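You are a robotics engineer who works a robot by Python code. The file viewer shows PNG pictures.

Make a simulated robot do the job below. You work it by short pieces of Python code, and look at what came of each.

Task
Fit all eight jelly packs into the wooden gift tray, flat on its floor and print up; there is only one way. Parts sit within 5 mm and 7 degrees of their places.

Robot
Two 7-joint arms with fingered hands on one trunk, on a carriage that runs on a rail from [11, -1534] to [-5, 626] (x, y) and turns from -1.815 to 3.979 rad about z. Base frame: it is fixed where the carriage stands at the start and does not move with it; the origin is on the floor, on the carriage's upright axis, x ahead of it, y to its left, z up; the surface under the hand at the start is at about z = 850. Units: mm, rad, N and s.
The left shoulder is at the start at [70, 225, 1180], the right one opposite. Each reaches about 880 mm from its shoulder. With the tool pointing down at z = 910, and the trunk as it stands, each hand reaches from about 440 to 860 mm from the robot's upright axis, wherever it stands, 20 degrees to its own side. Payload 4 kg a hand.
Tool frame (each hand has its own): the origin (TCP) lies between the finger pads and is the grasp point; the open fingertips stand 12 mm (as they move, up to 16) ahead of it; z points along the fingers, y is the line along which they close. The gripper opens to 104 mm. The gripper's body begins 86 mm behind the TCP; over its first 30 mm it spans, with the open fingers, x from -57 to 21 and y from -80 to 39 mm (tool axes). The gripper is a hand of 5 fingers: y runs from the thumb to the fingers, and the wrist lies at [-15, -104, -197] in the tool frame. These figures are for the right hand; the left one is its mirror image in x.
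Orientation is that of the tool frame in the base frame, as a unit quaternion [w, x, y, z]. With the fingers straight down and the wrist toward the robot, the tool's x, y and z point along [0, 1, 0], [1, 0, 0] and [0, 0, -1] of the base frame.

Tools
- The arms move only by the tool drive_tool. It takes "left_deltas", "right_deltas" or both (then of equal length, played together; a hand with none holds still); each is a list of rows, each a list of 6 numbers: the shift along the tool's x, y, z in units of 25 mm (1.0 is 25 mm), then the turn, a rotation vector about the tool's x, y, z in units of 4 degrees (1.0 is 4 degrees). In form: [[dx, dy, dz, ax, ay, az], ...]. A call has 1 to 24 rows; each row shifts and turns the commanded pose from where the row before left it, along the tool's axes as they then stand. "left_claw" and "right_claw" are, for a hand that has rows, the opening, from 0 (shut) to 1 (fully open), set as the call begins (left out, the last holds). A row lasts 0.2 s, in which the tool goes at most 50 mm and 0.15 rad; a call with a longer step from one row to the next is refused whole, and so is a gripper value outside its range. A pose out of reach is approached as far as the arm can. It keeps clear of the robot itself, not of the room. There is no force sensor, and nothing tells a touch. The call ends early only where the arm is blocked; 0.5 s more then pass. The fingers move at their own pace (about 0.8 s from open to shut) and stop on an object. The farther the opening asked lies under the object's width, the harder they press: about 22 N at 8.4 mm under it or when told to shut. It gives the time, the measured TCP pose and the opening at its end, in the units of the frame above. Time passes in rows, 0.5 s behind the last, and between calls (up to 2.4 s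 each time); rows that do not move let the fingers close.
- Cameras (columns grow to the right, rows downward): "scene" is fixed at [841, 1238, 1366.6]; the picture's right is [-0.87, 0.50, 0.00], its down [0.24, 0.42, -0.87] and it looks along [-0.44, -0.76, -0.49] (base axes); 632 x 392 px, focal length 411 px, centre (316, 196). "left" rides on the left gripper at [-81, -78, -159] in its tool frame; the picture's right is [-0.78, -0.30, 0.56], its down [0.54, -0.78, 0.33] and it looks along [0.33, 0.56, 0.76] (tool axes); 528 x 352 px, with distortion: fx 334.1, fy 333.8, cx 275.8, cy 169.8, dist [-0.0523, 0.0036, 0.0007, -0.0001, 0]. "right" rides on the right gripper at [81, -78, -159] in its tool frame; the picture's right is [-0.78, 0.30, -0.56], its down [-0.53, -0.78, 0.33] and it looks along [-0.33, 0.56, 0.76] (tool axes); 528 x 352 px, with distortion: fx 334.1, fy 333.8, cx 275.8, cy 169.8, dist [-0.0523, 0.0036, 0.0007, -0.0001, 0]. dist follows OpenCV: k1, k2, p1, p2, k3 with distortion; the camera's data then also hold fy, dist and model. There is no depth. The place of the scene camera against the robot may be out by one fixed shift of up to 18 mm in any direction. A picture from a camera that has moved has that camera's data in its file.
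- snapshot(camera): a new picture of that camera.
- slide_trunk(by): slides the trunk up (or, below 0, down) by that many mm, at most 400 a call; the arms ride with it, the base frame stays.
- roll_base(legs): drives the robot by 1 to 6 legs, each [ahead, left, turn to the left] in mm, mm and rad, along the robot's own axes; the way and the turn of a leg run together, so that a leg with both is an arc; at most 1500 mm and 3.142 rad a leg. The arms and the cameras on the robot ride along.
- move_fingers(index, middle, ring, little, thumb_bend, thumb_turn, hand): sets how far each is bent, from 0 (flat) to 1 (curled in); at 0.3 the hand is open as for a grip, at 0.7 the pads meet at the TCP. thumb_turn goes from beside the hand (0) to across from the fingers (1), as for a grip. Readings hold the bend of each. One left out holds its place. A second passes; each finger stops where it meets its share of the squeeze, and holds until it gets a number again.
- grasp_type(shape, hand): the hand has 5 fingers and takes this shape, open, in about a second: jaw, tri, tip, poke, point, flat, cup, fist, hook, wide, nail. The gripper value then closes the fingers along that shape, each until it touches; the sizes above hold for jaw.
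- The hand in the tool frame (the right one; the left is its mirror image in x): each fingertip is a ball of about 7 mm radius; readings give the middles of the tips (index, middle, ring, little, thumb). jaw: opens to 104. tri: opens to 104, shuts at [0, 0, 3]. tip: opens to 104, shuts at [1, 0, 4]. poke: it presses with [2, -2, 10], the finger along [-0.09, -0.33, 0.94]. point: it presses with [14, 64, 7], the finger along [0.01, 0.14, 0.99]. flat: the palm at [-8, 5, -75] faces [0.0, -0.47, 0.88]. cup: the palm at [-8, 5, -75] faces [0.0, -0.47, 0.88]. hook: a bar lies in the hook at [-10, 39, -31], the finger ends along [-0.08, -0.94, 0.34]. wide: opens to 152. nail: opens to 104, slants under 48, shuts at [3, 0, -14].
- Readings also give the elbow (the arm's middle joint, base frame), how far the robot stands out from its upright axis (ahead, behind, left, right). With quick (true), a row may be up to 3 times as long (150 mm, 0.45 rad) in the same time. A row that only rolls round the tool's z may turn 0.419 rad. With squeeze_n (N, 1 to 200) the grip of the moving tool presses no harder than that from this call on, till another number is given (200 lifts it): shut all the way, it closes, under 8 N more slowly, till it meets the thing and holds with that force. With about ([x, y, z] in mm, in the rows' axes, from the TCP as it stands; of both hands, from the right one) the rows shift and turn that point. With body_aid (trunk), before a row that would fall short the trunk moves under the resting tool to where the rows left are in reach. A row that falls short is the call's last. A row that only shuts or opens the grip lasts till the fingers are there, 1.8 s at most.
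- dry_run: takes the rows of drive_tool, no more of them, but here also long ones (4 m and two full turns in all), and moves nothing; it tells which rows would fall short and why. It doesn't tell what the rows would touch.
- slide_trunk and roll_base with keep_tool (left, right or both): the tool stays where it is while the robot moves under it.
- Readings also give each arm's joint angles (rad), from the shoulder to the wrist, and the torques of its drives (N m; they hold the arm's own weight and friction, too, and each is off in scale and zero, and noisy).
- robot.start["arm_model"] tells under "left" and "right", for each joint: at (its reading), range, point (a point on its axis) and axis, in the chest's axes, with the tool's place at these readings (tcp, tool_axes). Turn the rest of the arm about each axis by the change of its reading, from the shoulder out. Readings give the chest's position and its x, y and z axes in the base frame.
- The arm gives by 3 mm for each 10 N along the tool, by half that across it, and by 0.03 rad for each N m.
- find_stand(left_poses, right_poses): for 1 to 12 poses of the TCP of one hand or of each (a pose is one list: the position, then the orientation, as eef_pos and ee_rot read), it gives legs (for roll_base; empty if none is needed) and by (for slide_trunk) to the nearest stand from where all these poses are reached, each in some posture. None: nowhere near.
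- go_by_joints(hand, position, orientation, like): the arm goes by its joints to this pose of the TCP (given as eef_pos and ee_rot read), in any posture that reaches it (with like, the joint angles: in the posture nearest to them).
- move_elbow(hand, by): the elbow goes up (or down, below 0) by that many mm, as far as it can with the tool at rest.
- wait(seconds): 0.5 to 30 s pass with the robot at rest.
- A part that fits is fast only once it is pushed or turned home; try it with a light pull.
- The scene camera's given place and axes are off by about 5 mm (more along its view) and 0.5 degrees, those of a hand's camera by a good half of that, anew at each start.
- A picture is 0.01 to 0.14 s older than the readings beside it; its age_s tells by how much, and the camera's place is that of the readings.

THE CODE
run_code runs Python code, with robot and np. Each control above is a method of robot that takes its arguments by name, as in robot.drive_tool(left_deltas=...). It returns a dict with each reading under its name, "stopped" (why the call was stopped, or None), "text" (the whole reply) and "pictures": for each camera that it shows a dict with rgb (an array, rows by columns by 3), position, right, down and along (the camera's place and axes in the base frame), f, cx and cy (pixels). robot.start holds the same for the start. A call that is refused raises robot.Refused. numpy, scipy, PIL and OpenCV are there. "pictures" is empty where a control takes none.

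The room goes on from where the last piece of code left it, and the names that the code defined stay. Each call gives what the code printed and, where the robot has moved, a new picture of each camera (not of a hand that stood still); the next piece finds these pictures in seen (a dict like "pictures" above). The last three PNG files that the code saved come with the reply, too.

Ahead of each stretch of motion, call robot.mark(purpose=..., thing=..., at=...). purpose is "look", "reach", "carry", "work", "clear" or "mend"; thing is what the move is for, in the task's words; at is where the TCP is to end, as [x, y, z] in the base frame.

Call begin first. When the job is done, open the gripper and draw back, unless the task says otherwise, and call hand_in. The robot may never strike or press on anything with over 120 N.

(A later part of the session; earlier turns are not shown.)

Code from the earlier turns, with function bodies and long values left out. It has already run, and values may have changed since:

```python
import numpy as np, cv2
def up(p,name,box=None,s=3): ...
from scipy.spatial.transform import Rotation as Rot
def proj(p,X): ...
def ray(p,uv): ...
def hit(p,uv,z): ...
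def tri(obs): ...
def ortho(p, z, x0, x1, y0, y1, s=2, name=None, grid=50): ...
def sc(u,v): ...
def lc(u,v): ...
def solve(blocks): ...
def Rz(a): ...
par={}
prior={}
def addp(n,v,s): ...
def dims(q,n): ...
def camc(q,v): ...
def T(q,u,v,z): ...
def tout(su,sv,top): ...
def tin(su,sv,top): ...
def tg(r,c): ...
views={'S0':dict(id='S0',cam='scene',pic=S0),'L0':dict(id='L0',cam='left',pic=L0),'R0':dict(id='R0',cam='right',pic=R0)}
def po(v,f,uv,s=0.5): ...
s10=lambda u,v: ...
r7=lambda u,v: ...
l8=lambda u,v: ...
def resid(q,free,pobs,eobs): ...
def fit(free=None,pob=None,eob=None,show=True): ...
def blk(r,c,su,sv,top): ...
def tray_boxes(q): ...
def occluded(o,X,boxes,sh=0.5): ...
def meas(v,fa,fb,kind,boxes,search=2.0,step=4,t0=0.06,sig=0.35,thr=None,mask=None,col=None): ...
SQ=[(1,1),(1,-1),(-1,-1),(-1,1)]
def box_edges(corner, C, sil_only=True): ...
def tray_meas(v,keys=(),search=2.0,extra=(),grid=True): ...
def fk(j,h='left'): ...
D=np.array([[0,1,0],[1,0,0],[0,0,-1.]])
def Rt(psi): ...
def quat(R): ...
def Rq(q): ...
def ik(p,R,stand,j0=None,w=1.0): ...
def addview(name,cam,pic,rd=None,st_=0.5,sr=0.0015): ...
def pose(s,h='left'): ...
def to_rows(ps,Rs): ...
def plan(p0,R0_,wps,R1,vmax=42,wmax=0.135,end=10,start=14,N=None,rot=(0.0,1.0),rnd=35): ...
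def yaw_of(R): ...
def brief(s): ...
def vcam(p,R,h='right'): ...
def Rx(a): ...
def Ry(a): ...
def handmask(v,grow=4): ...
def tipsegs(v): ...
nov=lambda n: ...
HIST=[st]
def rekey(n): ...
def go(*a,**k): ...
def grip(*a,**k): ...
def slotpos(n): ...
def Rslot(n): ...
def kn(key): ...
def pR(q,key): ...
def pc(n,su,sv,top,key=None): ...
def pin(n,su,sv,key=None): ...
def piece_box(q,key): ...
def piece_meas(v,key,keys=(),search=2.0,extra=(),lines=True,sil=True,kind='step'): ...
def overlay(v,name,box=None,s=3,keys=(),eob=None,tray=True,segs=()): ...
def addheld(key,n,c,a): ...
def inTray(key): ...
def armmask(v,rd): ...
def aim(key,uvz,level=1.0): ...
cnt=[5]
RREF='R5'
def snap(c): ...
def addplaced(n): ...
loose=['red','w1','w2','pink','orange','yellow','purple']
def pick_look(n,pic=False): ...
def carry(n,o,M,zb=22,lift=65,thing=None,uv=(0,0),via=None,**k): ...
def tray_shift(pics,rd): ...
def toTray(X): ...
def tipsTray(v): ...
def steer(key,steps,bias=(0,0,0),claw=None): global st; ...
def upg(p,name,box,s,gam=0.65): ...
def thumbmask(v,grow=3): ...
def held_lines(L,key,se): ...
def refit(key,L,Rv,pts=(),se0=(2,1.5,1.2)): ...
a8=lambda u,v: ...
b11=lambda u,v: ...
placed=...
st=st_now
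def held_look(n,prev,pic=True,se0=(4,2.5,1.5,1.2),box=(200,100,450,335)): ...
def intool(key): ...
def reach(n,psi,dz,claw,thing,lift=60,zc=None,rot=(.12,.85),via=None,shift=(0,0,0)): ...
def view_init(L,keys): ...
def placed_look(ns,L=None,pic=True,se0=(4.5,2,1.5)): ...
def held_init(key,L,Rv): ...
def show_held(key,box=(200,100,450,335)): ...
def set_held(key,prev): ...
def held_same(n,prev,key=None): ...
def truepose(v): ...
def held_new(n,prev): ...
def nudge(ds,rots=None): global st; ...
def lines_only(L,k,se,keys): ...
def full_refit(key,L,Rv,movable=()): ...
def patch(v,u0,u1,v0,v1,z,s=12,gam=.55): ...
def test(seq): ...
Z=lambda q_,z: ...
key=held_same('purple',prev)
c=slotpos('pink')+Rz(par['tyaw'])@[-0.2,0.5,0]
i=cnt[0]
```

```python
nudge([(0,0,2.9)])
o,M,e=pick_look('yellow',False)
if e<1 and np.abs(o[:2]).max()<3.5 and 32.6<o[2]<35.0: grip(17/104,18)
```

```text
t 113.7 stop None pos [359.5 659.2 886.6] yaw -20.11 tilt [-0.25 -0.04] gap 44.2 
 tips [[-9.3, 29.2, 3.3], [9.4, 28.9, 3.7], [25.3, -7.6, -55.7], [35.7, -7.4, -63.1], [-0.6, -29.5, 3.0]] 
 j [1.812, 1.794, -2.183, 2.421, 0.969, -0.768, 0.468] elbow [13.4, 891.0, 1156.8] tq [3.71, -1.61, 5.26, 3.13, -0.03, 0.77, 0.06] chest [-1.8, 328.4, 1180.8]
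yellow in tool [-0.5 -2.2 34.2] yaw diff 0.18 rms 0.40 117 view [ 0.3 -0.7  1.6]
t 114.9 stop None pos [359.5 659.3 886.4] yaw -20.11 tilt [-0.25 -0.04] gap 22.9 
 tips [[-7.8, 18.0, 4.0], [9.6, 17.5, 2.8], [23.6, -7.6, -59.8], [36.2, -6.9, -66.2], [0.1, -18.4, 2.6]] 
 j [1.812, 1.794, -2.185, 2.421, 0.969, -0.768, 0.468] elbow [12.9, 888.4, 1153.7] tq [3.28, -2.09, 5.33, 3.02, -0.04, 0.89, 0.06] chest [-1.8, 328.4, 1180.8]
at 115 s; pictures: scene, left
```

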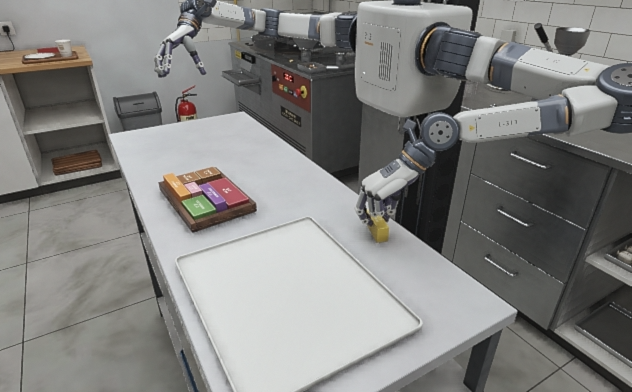

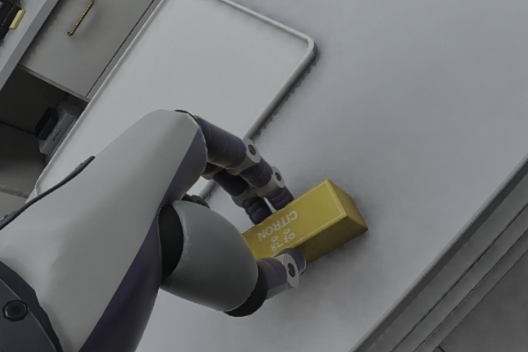

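```python
o=np.array([-0.5,-1.4,34.2]); prev=(o,D.T)
if carry('yellow',o,M,zb=31,uv=(0,0),thing='yellow citron jelly pack'):
    loose.remove('yellow'); key=held_new('yellow',prev)
    i=cnt[0]; full_refit(key,f'L{i}',f'R{i}',[]); show_held(key)
```

```text
15 rows; aim [620.6 293.5 926.7] -85.30
t 118.4 stop None pos [621.6 292.8 928.3] yaw -85.07 tilt [ 0.01 -0.23] gap 23.1 
 tips [[-7.8, 18.0, 4.0], [8.1, 17.7, 3.1], [24.6, -4.2, -65.5], [36.8, -6.3, -69.7], [0.1, -18.4, 2.6]] 
 j [1.538, 0.26, -1.691, 1.101, 2.063, -0.949, -0.82] elbow [403.5, 620.8, 1166.9] tq [20.35, 0.75, 6.55, 0.36, 0.54, 0.8, 0.05] chest [-1.0, 328.6, 1179.0]
score 97.2
H46_yellow [ 1.39 -1.34 31.99] [ 0.74 -0.6  -0.11] rms 0.59 in tool [ 0.4 -1.9 33.6]
 bottom corners [[41.0, -14.0, 32.2], [-38.3, -13.9, 31.4], [-38.2, 11.4, 31.7], [41.1, 11.2, 32.6]]
H46_yellow [ 1.23 -1.14 31.66] [ 0.51 -0.72 -0.06] rms 0.61 in tool [ 0.5 -1.9 33.6]
 bottom corners [[40.9, -13.8, 32.0], [-38.4, -13.7, 31.1], [-38.4, 11.5, 31.3], [40.9, 11.4, 32.3]]
at 118 s; pictures: scene, left, a.png, b.png
```

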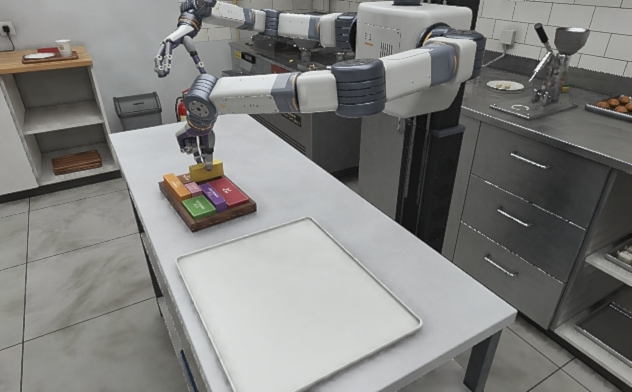

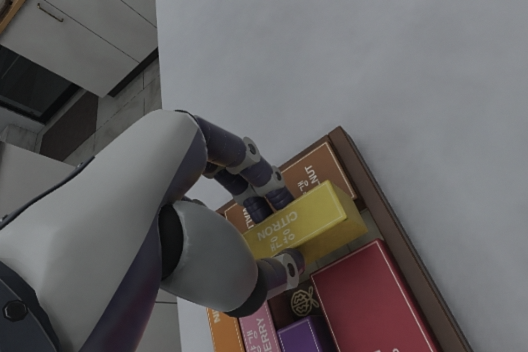

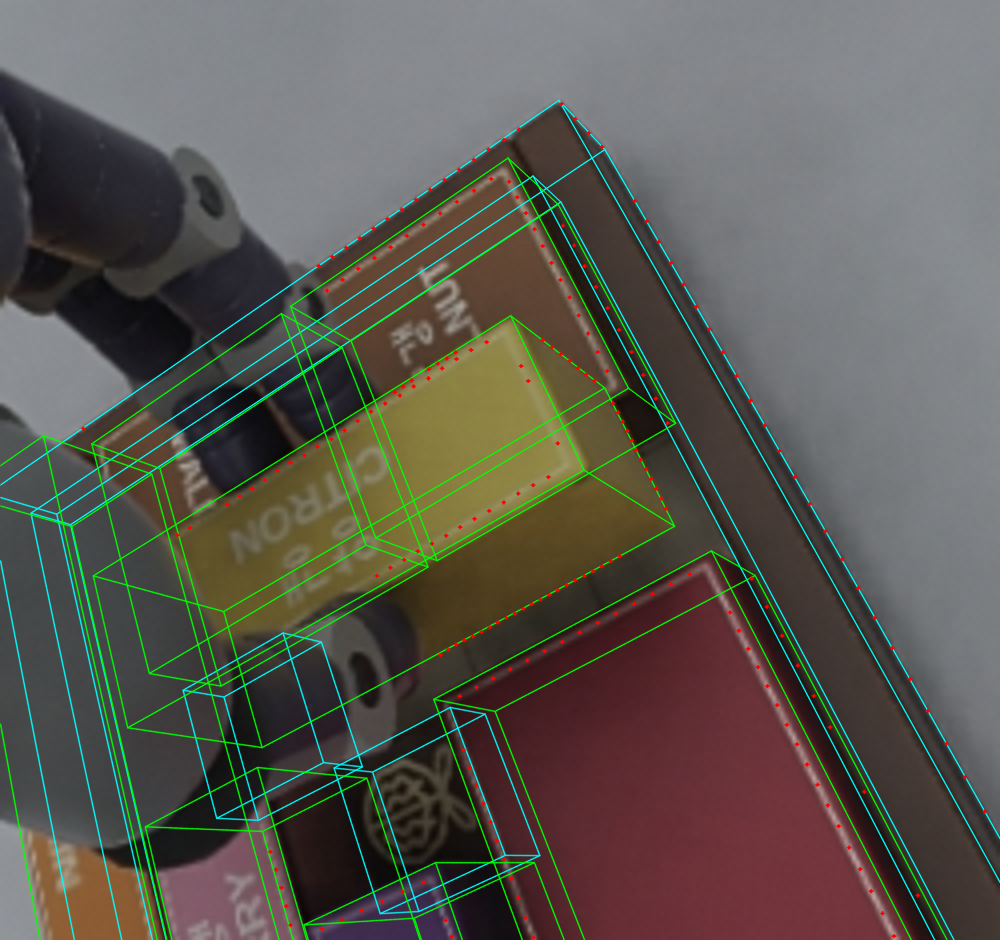

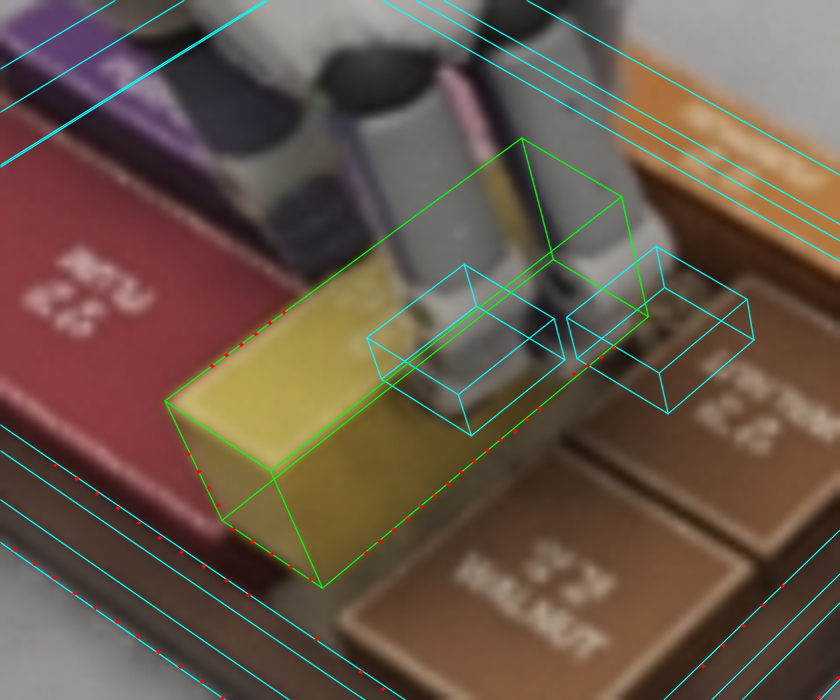

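```python
def steer2(key,steps,bias=(0,0,0)):
    """steps: (uvz of the pack's bottom centre, wanted tilt vector in degrees, tray axes)"""
    global st
    n=kn(key); d,rv=inTray(key); Rt_=Rz(par['tyaw']); p,R=pose(st); c=pc(n,0,0,0,key)(par); ps=[p];Rs=[R]
    for uvz,w in steps:
        Rc=Rot.from_rotvec(Rt_@np.radians(w)).as_matrix()@Rot.from_rotvec(-Rt_@np.radians(rv)).as_matrix()
        ps.append(slotpos(n)+Rt_@(np.array(uvz,float)+bias)-Rc@(c-p)); Rs.append(Rc@R)
    st=robot.drive_tool(left_deltas=to_rows(ps,Rs)); HIST.append(st); print('aim',ps[-1].round(1)); brief(st)
prev=intool(key)
steer2(key,[((1.3,-0.5,30),(0.2,-2.3,0)),((1.3,-0.3,27.5),(0,-3.8,0)),((1.3,-0.3,23),(0,-4,0)),((1.4,-0.6,18.5),(0,-4,0)),((1.4,-0.9,14.7),(0,-4,0))])
key=held_same('yellow',prev); i=cnt[0]
for k in ('x','y','z','a'): prior[f'{key}_{k}']=(par[f'{key}_{k}'],3 if k!='a' else .05)
full_refit(key,f'L{i}',f'R{i}',[]); show_held(key)
```

```text
aim [619.7 293.2 911.3]
t 119.7 stop None pos [619.7 293.9 911.4] yaw -84.84 tilt [ 3.45 -0.3 ] gap 23.1 
 tips [[-7.8, 18.0, 4.0], [8.1, 17.7, 3.1], [24.6, -4.2, -65.5], [36.8, -6.3, -69.7], [1.0, -17.8, 2.1]] 
 j [1.518, 0.29, -1.709, 1.169, 1.998, -0.864, -0.805] elbow [398.3, 633.6, 1159.6] tq [20.64, 0.19, 7.21, 0.42, 0.5, 0.82, 0.05] chest [-0.9, 328.6, 1179.0]
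H47_yellow [ 2.06  1.14 14.71] [ 0.25 -4.18  0.06] line residuals px [0.12, 1.53, 0.58] tips [[-34.9, -59.0, 44.0], [-19.1, -58.6, 45.8], [-26.4, -23.2, 46.0]]
H47_yellow [ 2.41  0.16 14.28] [-1.   -3.58 -0.82] rms 0.58 in tool [ 0.8 -0.9 34. ]
 bottom corners [[41.8, -13.0, 17.0], [-37.3, -11.9, 12.0], [-37.0, 13.3, 11.6], [42.2, 12.2, 16.5]]
at 120 s; pictures: scene, left, a.png, b.png
```

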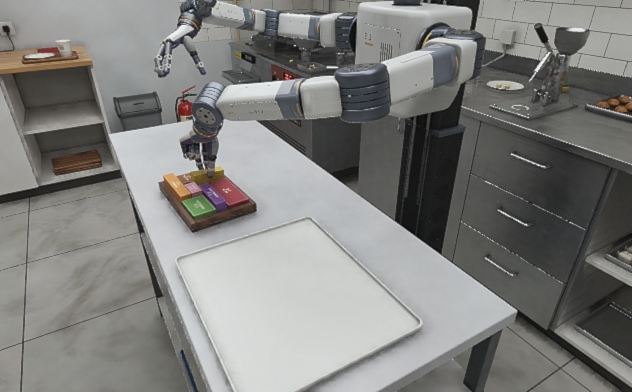

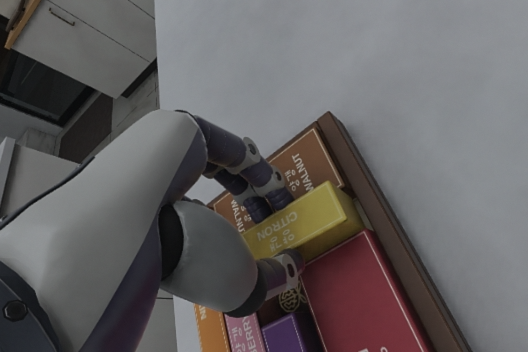

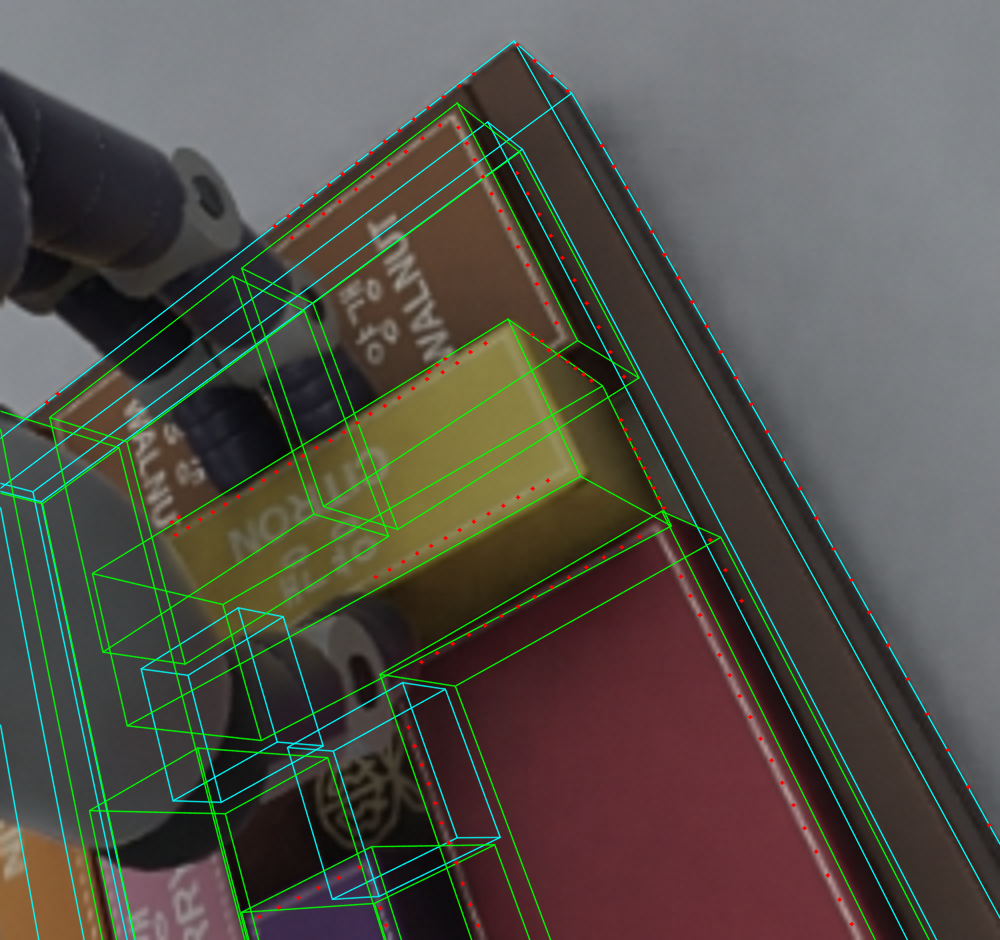

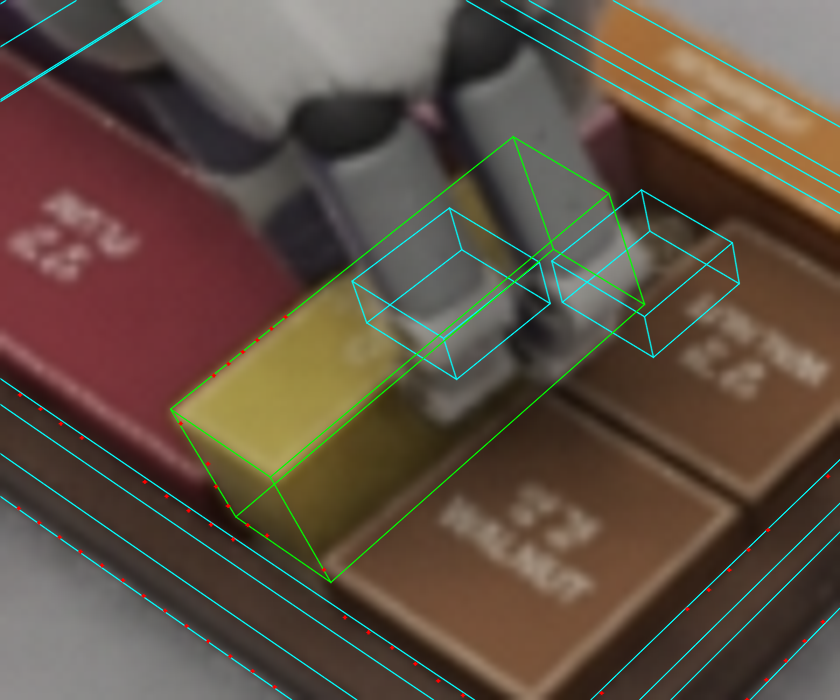

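```python
steer2(key,[((1.2,-0.8,14.5),(-.5,-3.7,-.4)),((-0.4,-1.5,14.3),(0,-3.7,0)),((-0.5,-1.6,13.0),(0,-2.3,0)),((-0.5,-1.6,11.2),(0,-0.8,0)),((-0.4,-1.5,9),(0,0,0))])
key=held_same('yellow',prev)
```

```text
aim [619.3 291.6 906.2]
t 121.1 stop None pos [619.2 291.4 906.1] yaw -84.50 tilt [-0.02  0.46] gap 23.1 
 tips [[-7.8, 16.8, 3.1], [7.7, 18.3, 2.5], [24.6, -4.2, -65.5], [36.8, -6.3, -69.7], [1.0, -17.8, 2.1]] 
 j [1.503, 0.253, -1.696, 1.098, 2.028, -0.925, -0.81] elbow [400.8, 618.6, 1155.0] tq [20.37, -0.89, 6.81, 0.93, 0.69, 1.12, 0.08] chest [-1.1, 328.9, 1179.0]
H48_yellow [-1.13 -1.15 10.29] [ 1.32 -0.83  0.51] line residuals px [-0.37, 2.58, 1.29] tips [[-36.2, -60.7, 40.6], [-20.7, -62.1, 41.2], [-27.8, -26.0, 41.9]]
at 121 s; pictures: scene, left, a.png, b.png
```

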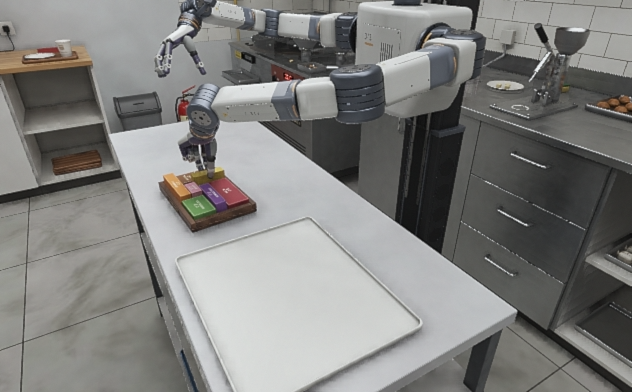

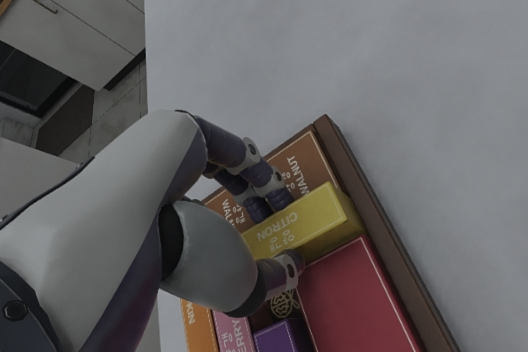

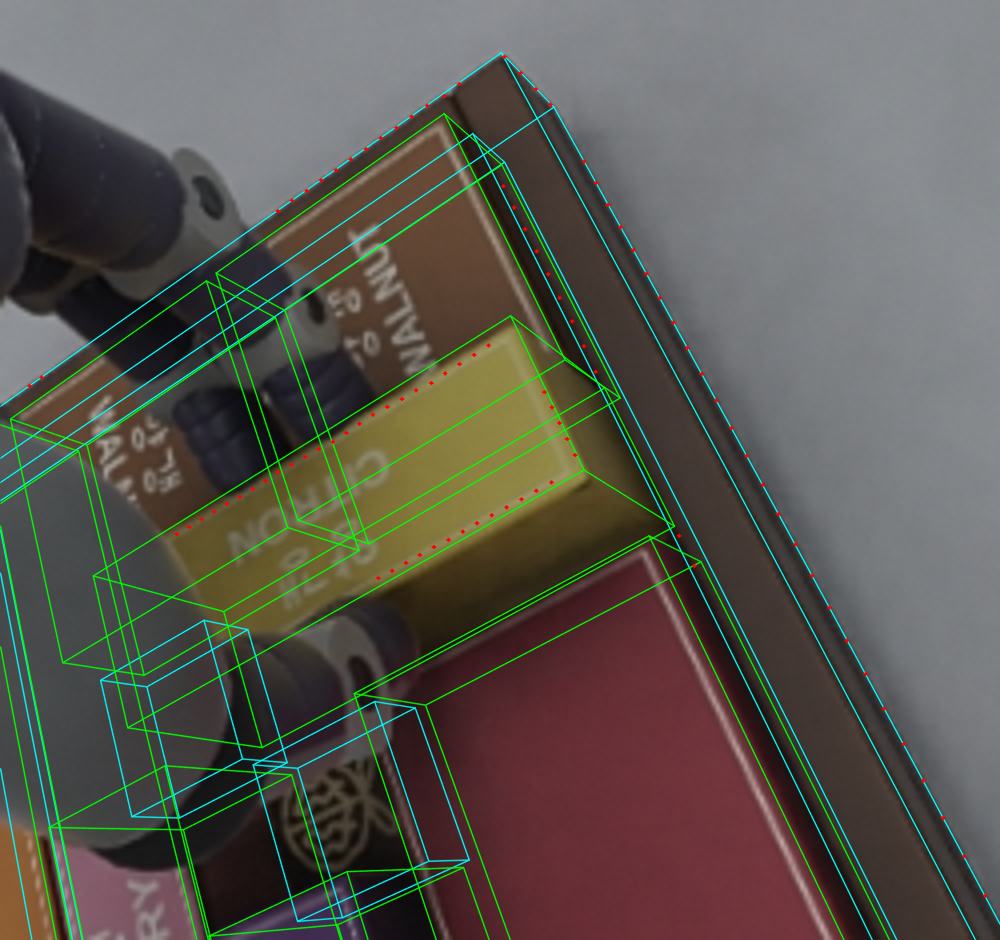

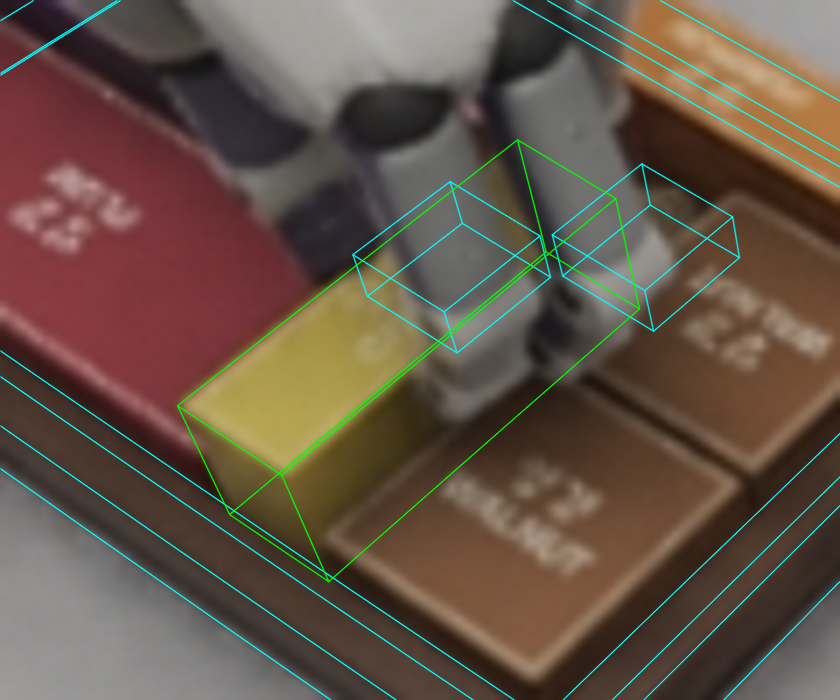

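```python
i=cnt[0]
for k in ('x','y','z','a'): prior[f'{key}_{k}']=(par[f'{key}_{k}'],3 if k!='a' else .05)
print(held_init(key,f'L{i}',f'R{i}')); full_refit(key,f'L{i}',f'R{i}',[]); show_held(key)
```

```text
44.54177862177917
H48_yellow [-1.75 -1.11 10.59] [ 0.63 -1.97  0.16] rms 0.55 in tool [-0.1 -2.  33.2]
 bottom corners [[37.9, -13.6, 11.8], [-41.3, -13.8, 9.1], [-41.4, 11.4, 9.4], [37.8, 11.6, 12.1]]
at 121 s; pictures: a.png, b.png
```

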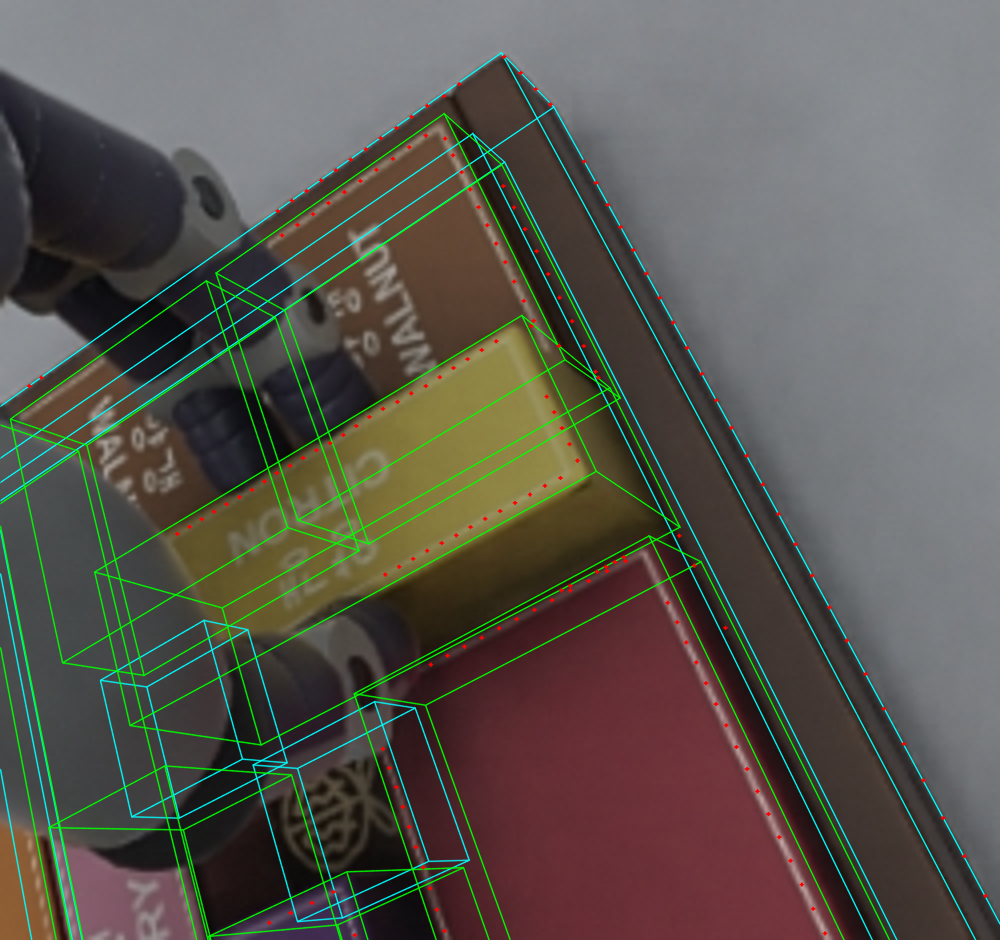

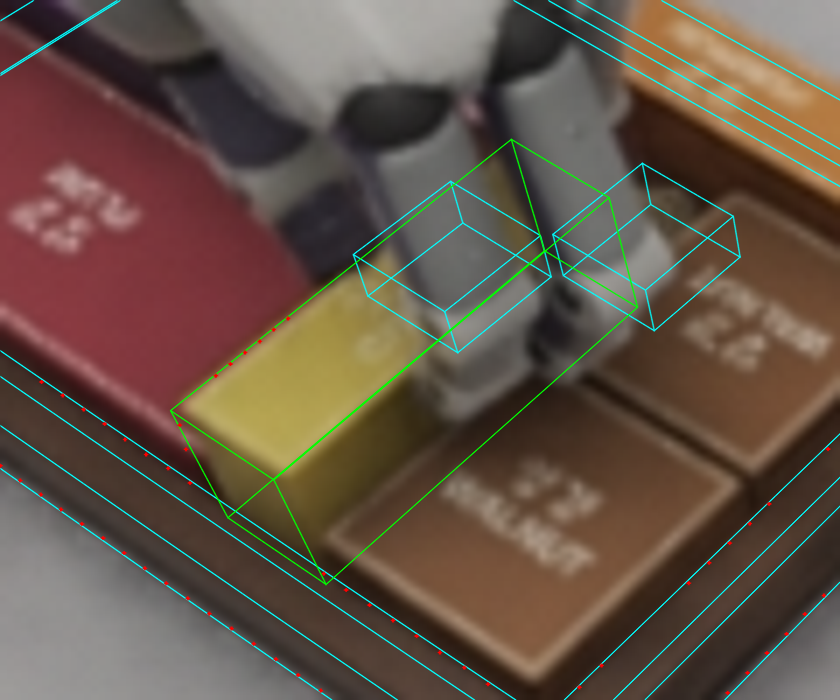

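```python
nudge([(0.3,0.3,-2),(0.3,0.2,-2.5),(0,0,-2)])
key=held_same('yellow',prev)
```

```text
t 122.1 stop None pos [619.1 292.5 900.5] yaw -84.61 tilt [0.09 0.46] gap 23.1 
 tips [[-7.8, 16.8, 3.1], [7.7, 18.3, 2.5], [24.6, -4.2, -65.5], [36.8, -6.3, -69.7], [1.0, -17.8, 2.1]] 
 j [1.492, 0.253, -1.695, 1.094, 2.023, -0.92, -0.819] elbow [400.8, 619.0, 1150.1] tq [20.82, 0.16, 6.77, 0.57, 0.51, 0.81, 0.16] chest [-0.9, 328.4, 1179.0]
H49_yellow [-0.54 -0.16  3.83] [ 1.28 -1.    0.47] line residuals px [-0.15, 2.52, 1.28] tips [[-35.7, -59.7, 34.2], [-20.2, -61.0, 34.8], [-27.3, -25.0, 35.5]]
at 122 s; pictures: scene, left, a.png, b.png
```

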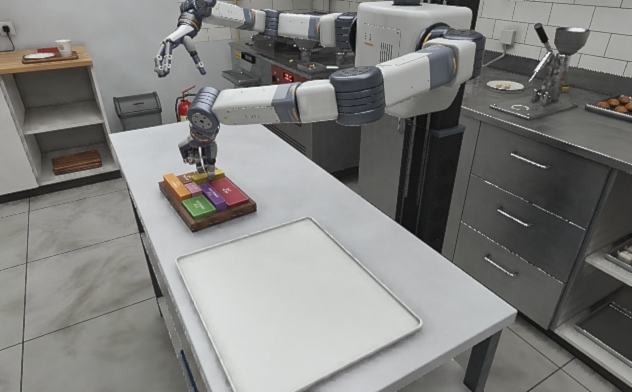

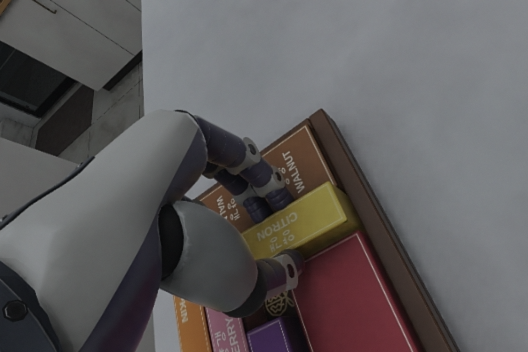

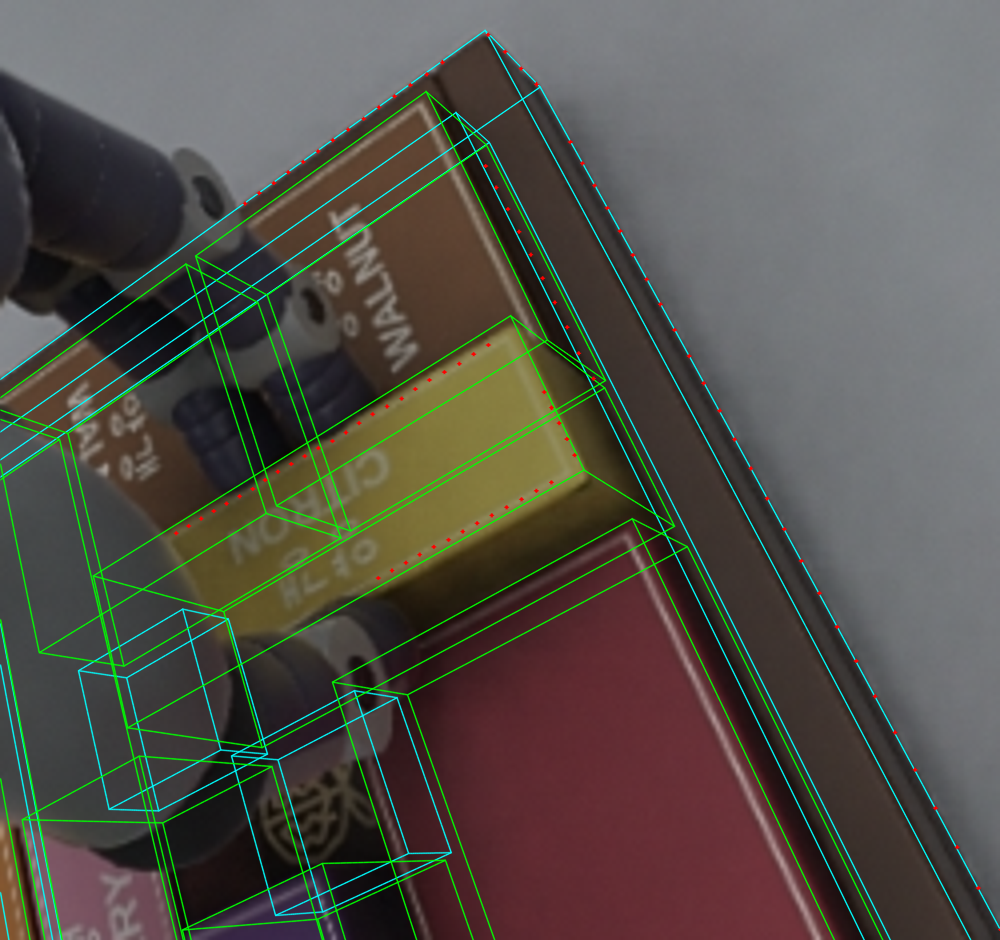

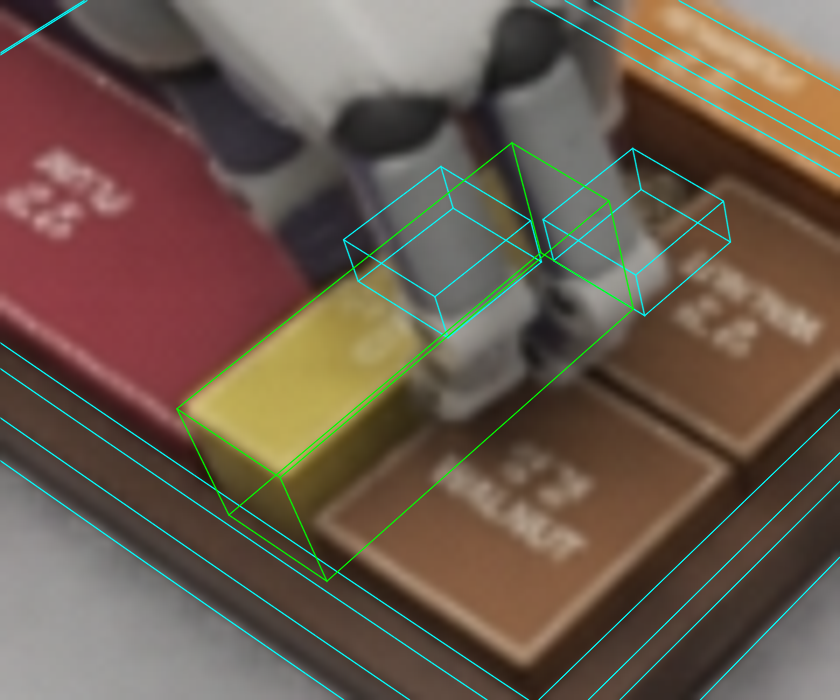

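```python
nudge([(0,0,-1.6),(0,0,-1.0)])
robot.mark(purpose='clear',thing='yellow citron jelly pack',at=[500,440,1040])
grip(35/104)
p,R=pose(st); tgt=np.array([500,440,1040.])
print(proj(vcam(tgt,Rt(0),'left'),[tout(*k,1)(par) for k in SQ]).round().tolist())
wps=[p+[0,0,70],tgt]; k=dict(vmax=40,start=10,end=10,rot=(.2,1))
d=robot.dry_run(left_deltas=plan(p,R,wps,Rt(0),**k)); print(d['text'].split('\n')[0])
if 'every row' in d['text']: go(wps,Rt(0),**k)
```

```text
t 122.7 stop None pos [619.8 292.5 898.1] yaw -84.50 tilt [0.09 0.46] gap 23.1 
 tips [[-7.8, 16.8, 3.1], [7.7, 18.3, 2.5], [24.6, -4.2, -65.5], [36.8, -6.3, -69.7], [1.0, -17.8, 2.1]] 
 j [1.497, 0.25, -1.719, 1.091, 2.044, -0.904, -0.827] elbow [402.7, 619.4, 1153.5] tq [20.41, 0.19, 6.36, 1.43, 0.63, 0.7, 0.13] chest [-2.2, 329.1, 1180.4]
t 124.1 stop None pos [619.5 292.2 898.2] yaw -84.61 tilt [0.09 0.46] gap 35.9 
 tips [[-7.8, 24.4, 4.6], [9.0, 24.3, 2.4], [25.5, -5.8, -56.8], [36.1, -8.6, -62.9], [0.1, -25.3, 3.1]] 
 j [1.497, 0.25, -1.719, 1.093, 2.044, -0.904, -0.827] elbow [402.7, 619.4, 1153.5] tq [20.62, 0.75, 6.31, 0.58, 0.56, 0.7, 0.09] chest [-2.1, 329.1, 1180.3]
[[285.0, 123.0], [441.0, -7.0], [555.0, 69.0], [341.0, 220.0]]
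every row is in reach
14 rows; aim [ 500.  440. 1040.] 0.00
t 127.4 stop None pos [ 501.4  442.2 1039.7] yaw 0.08 tilt [-0.49 -0.32] gap 35.9 
 tips [[-7.8, 24.4, 4.6], [9.0, 24.3, 2.4], [25.2, -7.2, -56.2], [37.3, -9.2, -61.4], [0.1, -25.3, 3.1]] 
 j [2.243, 0.63, -2.14, 2.152, 1.271, -1.101, 1.588] elbow [297.5, 740.6, 1346.2] tq [14.05, -1.06, 5.46, -2.46, -0.5, 0.11, 0.05] chest [-2.1, 328.9, 1180.6]
at 127 s; pictures: scene, left
```

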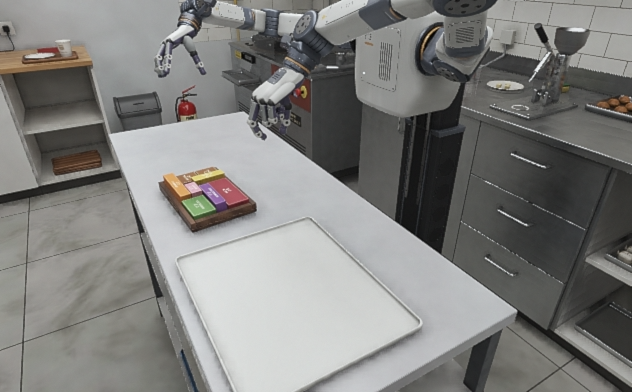

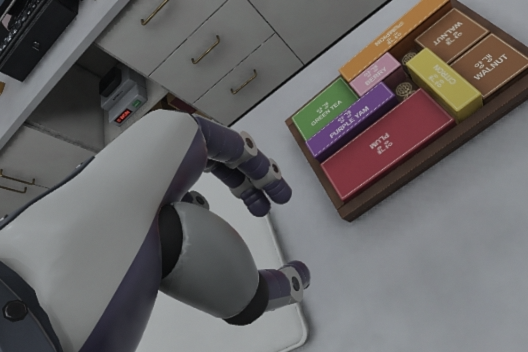

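```python
addplaced('yellow')
addview('LF','left',snap('left'),st,1.2); handmask('LF'); addview('RF','right',snap('right'),st,0.8); addview('SF','scene',snap('scene'))
for k in range(3):
    for w in 'tr': addp(f'RF_{w}{k}',par[f'{RREF}_{w}{k}'],0.8 if w=='t' else 0.0015)
view_init('LF',placed)
def allm(se): return tray_meas('LF',placed,search=se,grid=False)+tray_meas('RF',placed,search=se,grid=False)+sum([piece_meas(v,k,placed,search=se,sil=False) for k in placed for v in('LF','RF')],[])+sum([piece_meas('SF',k,placed,search=1.2,lines=False) for k in placed],[])
for se in (2,1.4):
    eo=allm(se); fit(free=[m for m in par if m.startswith(('LF_','RF_')+tuple(k+'_' for k in placed))],pob=[],eob=eo,show=False)
for k in placed: addp(k+'_z',par['zt']+par['hf'],5); addp(k+'_r0',0,.1); addp(k+'_r1',0,.1)
eo=allm(1.4); r=fit(free=[m for m in par if m.startswith(tuple(k+'_' for k in placed))],pob=[],eob=eo,show=False)
for k in placed: d,rv=inTray(k); print(k,d.round(1),rv.round(1))
print(tray_shift({'scene':views['SF']['pic'],'right':views['RF']['pic']},st))
overlay('LF','a.png',(270,0,528,230),5,keys=placed,eob=[],tray=False)
up(views['RF']['pic'],'b.png',(0,80,230,280),5); up(views['SF']['pic'],'c.png',(150,155,270,240),10)
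```

```text
greenP [-0.1  0.5  1.1] [-0.1  1.3  0. ]
redP [-0.   0.4  0.3] [-0.3 -0.  -0.1]
w1P [ 0.3 -0.2  0.1] [ 0.3 -0.1  0.2]
w2P [-0.2 -0.4  0.4] [ 0.3 -0.1  0.2]
pinkP [0.7 0.6 0.2] [-0.5 -0.3 -0.8]
orangeP [3.1 1.5 0.6] [ 0.7 -3.8  0.1]
purpleP [ 1.3 -0.8  0.9] [ 0.2 -0.4  0. ]
yellowP [ 0.2 -1.6  0. ] [-0.8 -1.3 -0.6]
{'scene': array([-0.51, -1.17,  0.2 ]), 'right': array([ 0.12, -0.06, -0.25])}
at 127 s; pictures: a.png, b.png, c.png
```

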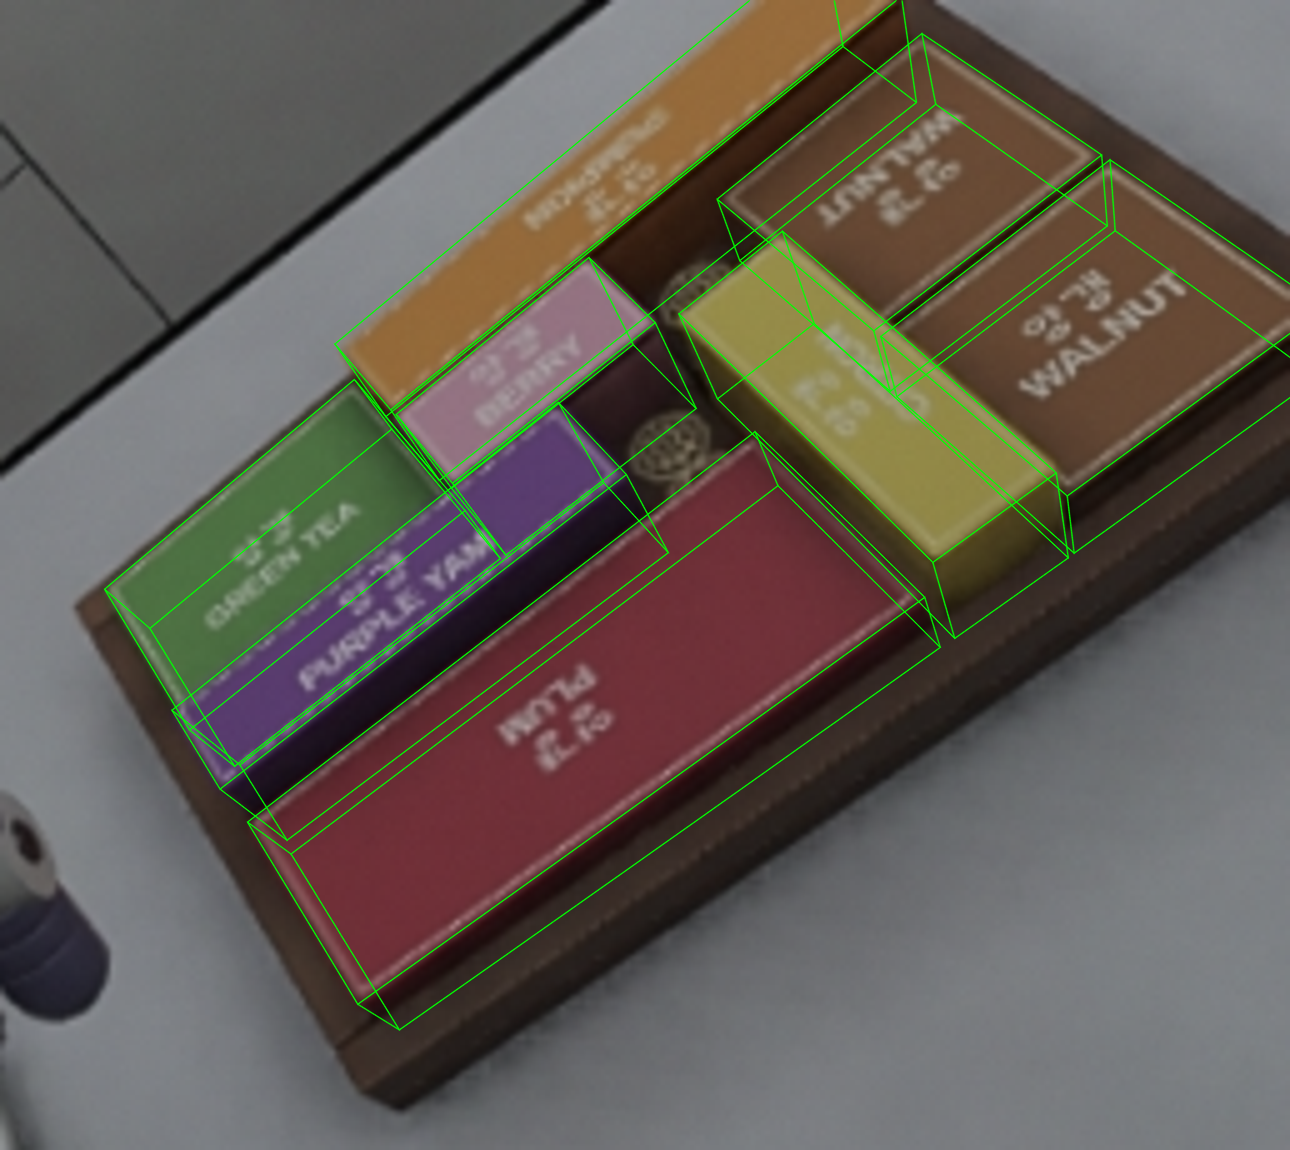

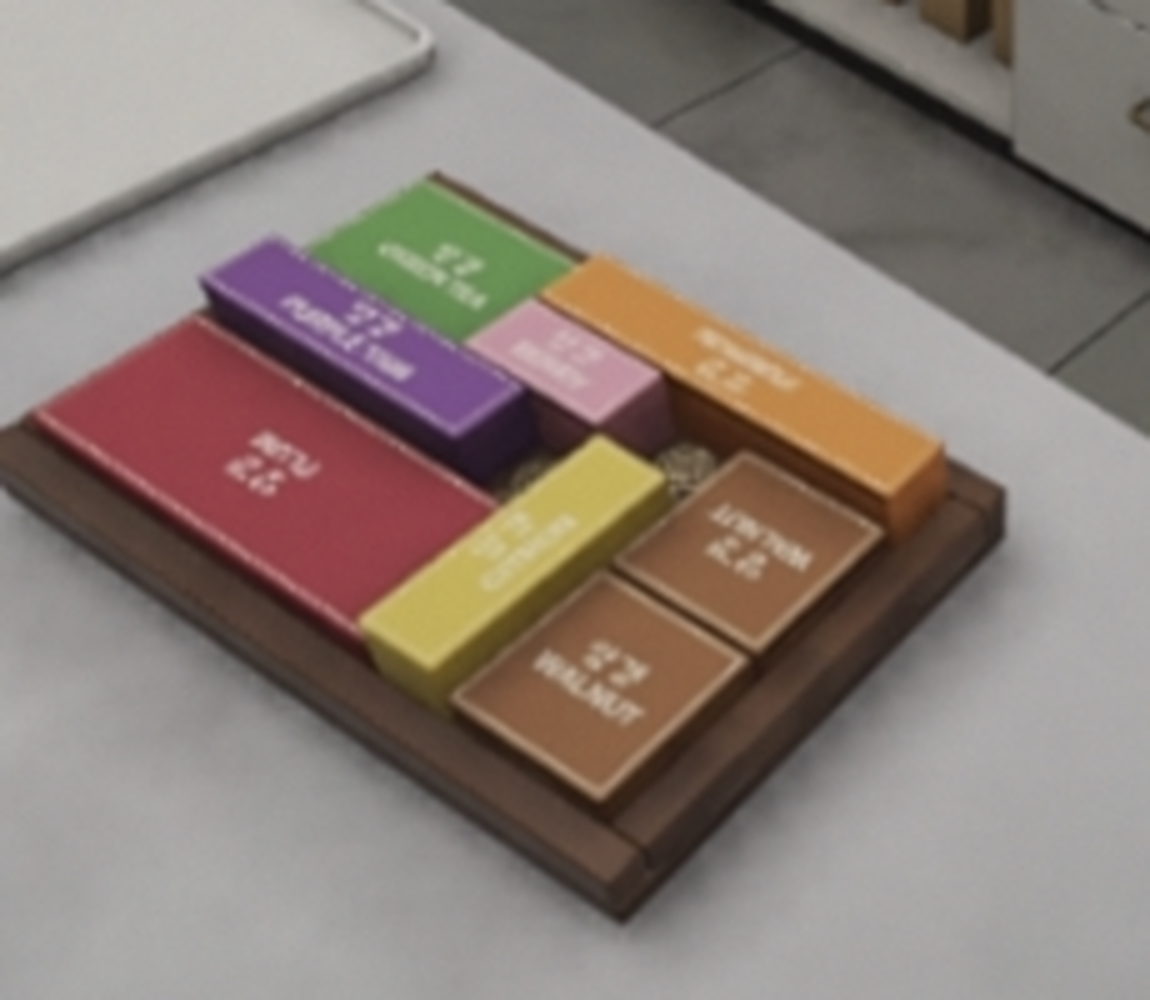

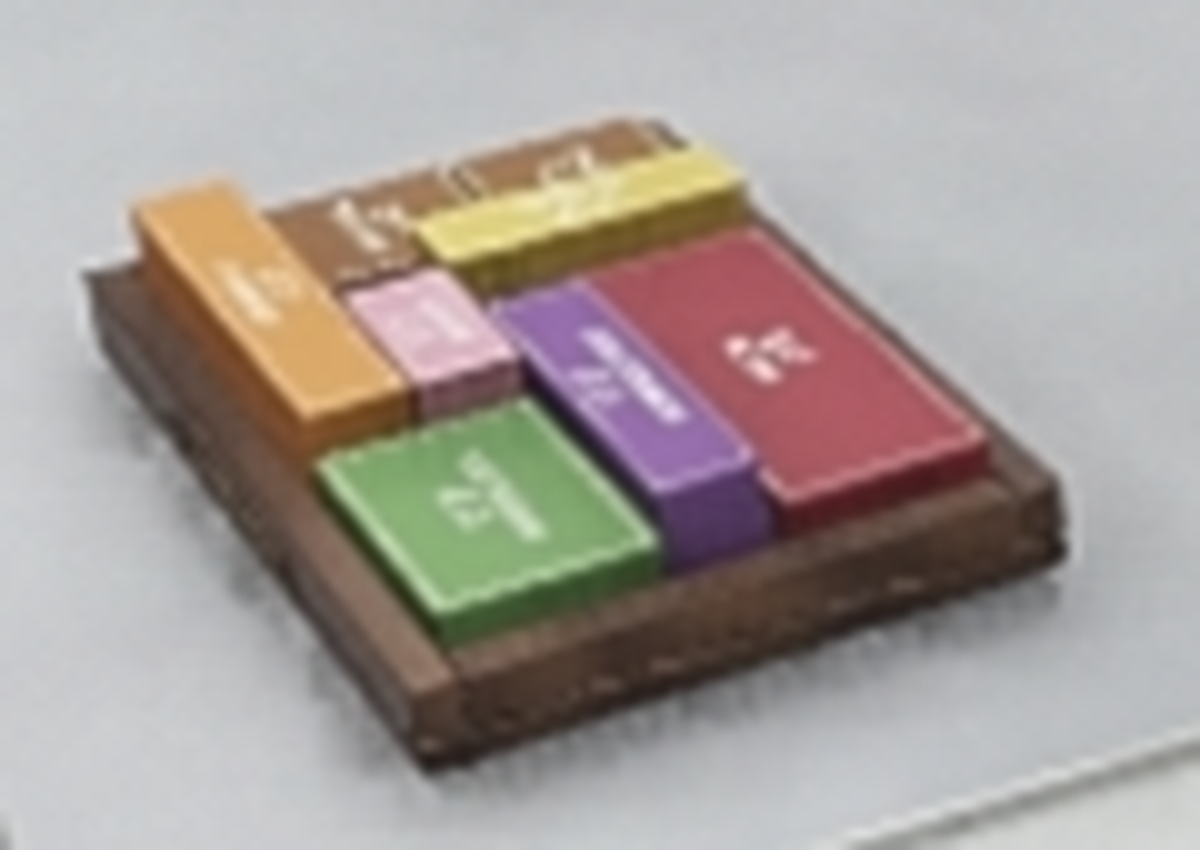

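```python
robot.mark(purpose='clear',thing='gift tray',at=st['left_eef_pos'])
grip(1.0)
print([(toTray(pc('orange',*k,1,'orangeP')(par))-toTray(slotpos('orange'))).round(1).tolist() for k in SQ])
```

```text
t 132.6 stop None pos [ 501.5  442.2 1039.6] yaw 0.00 tilt [-0.49 -0.16] gap 97.2 
 tips [[-8.8, 57.1, 2.6], [9.2, 58.9, 3.8], [25.2, -7.2, -56.2], [37.3, -9.2, -61.4], [0.8, -59.1, 0.6]] 
 j [2.243, 0.63, -2.14, 2.152, 1.272, -1.101, 1.587] elbow [298.1, 737.3, 1348.1] tq [13.78, -1.11, 5.3, -2.09, -0.57, 0.16, 0.07] chest [-2.1, 329.1, 1180.6]
[[13.2, 67.7, 37.0], [13.5, -65.6, 35.4], [-11.7, -65.6, 33.7], [-11.9, 67.7, 35.3]]
at 133 s; pictures: scene, left
```

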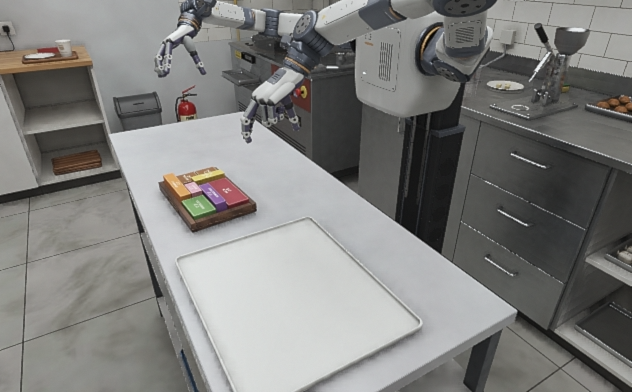

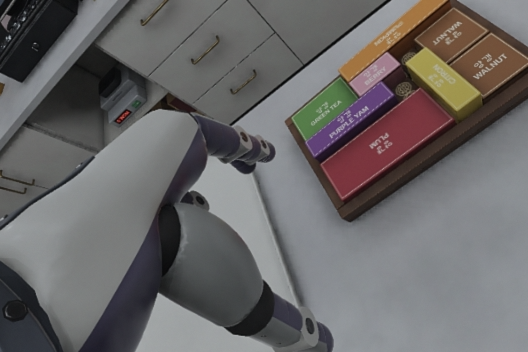

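Request:
hand_in()

```text
Handed in.
```

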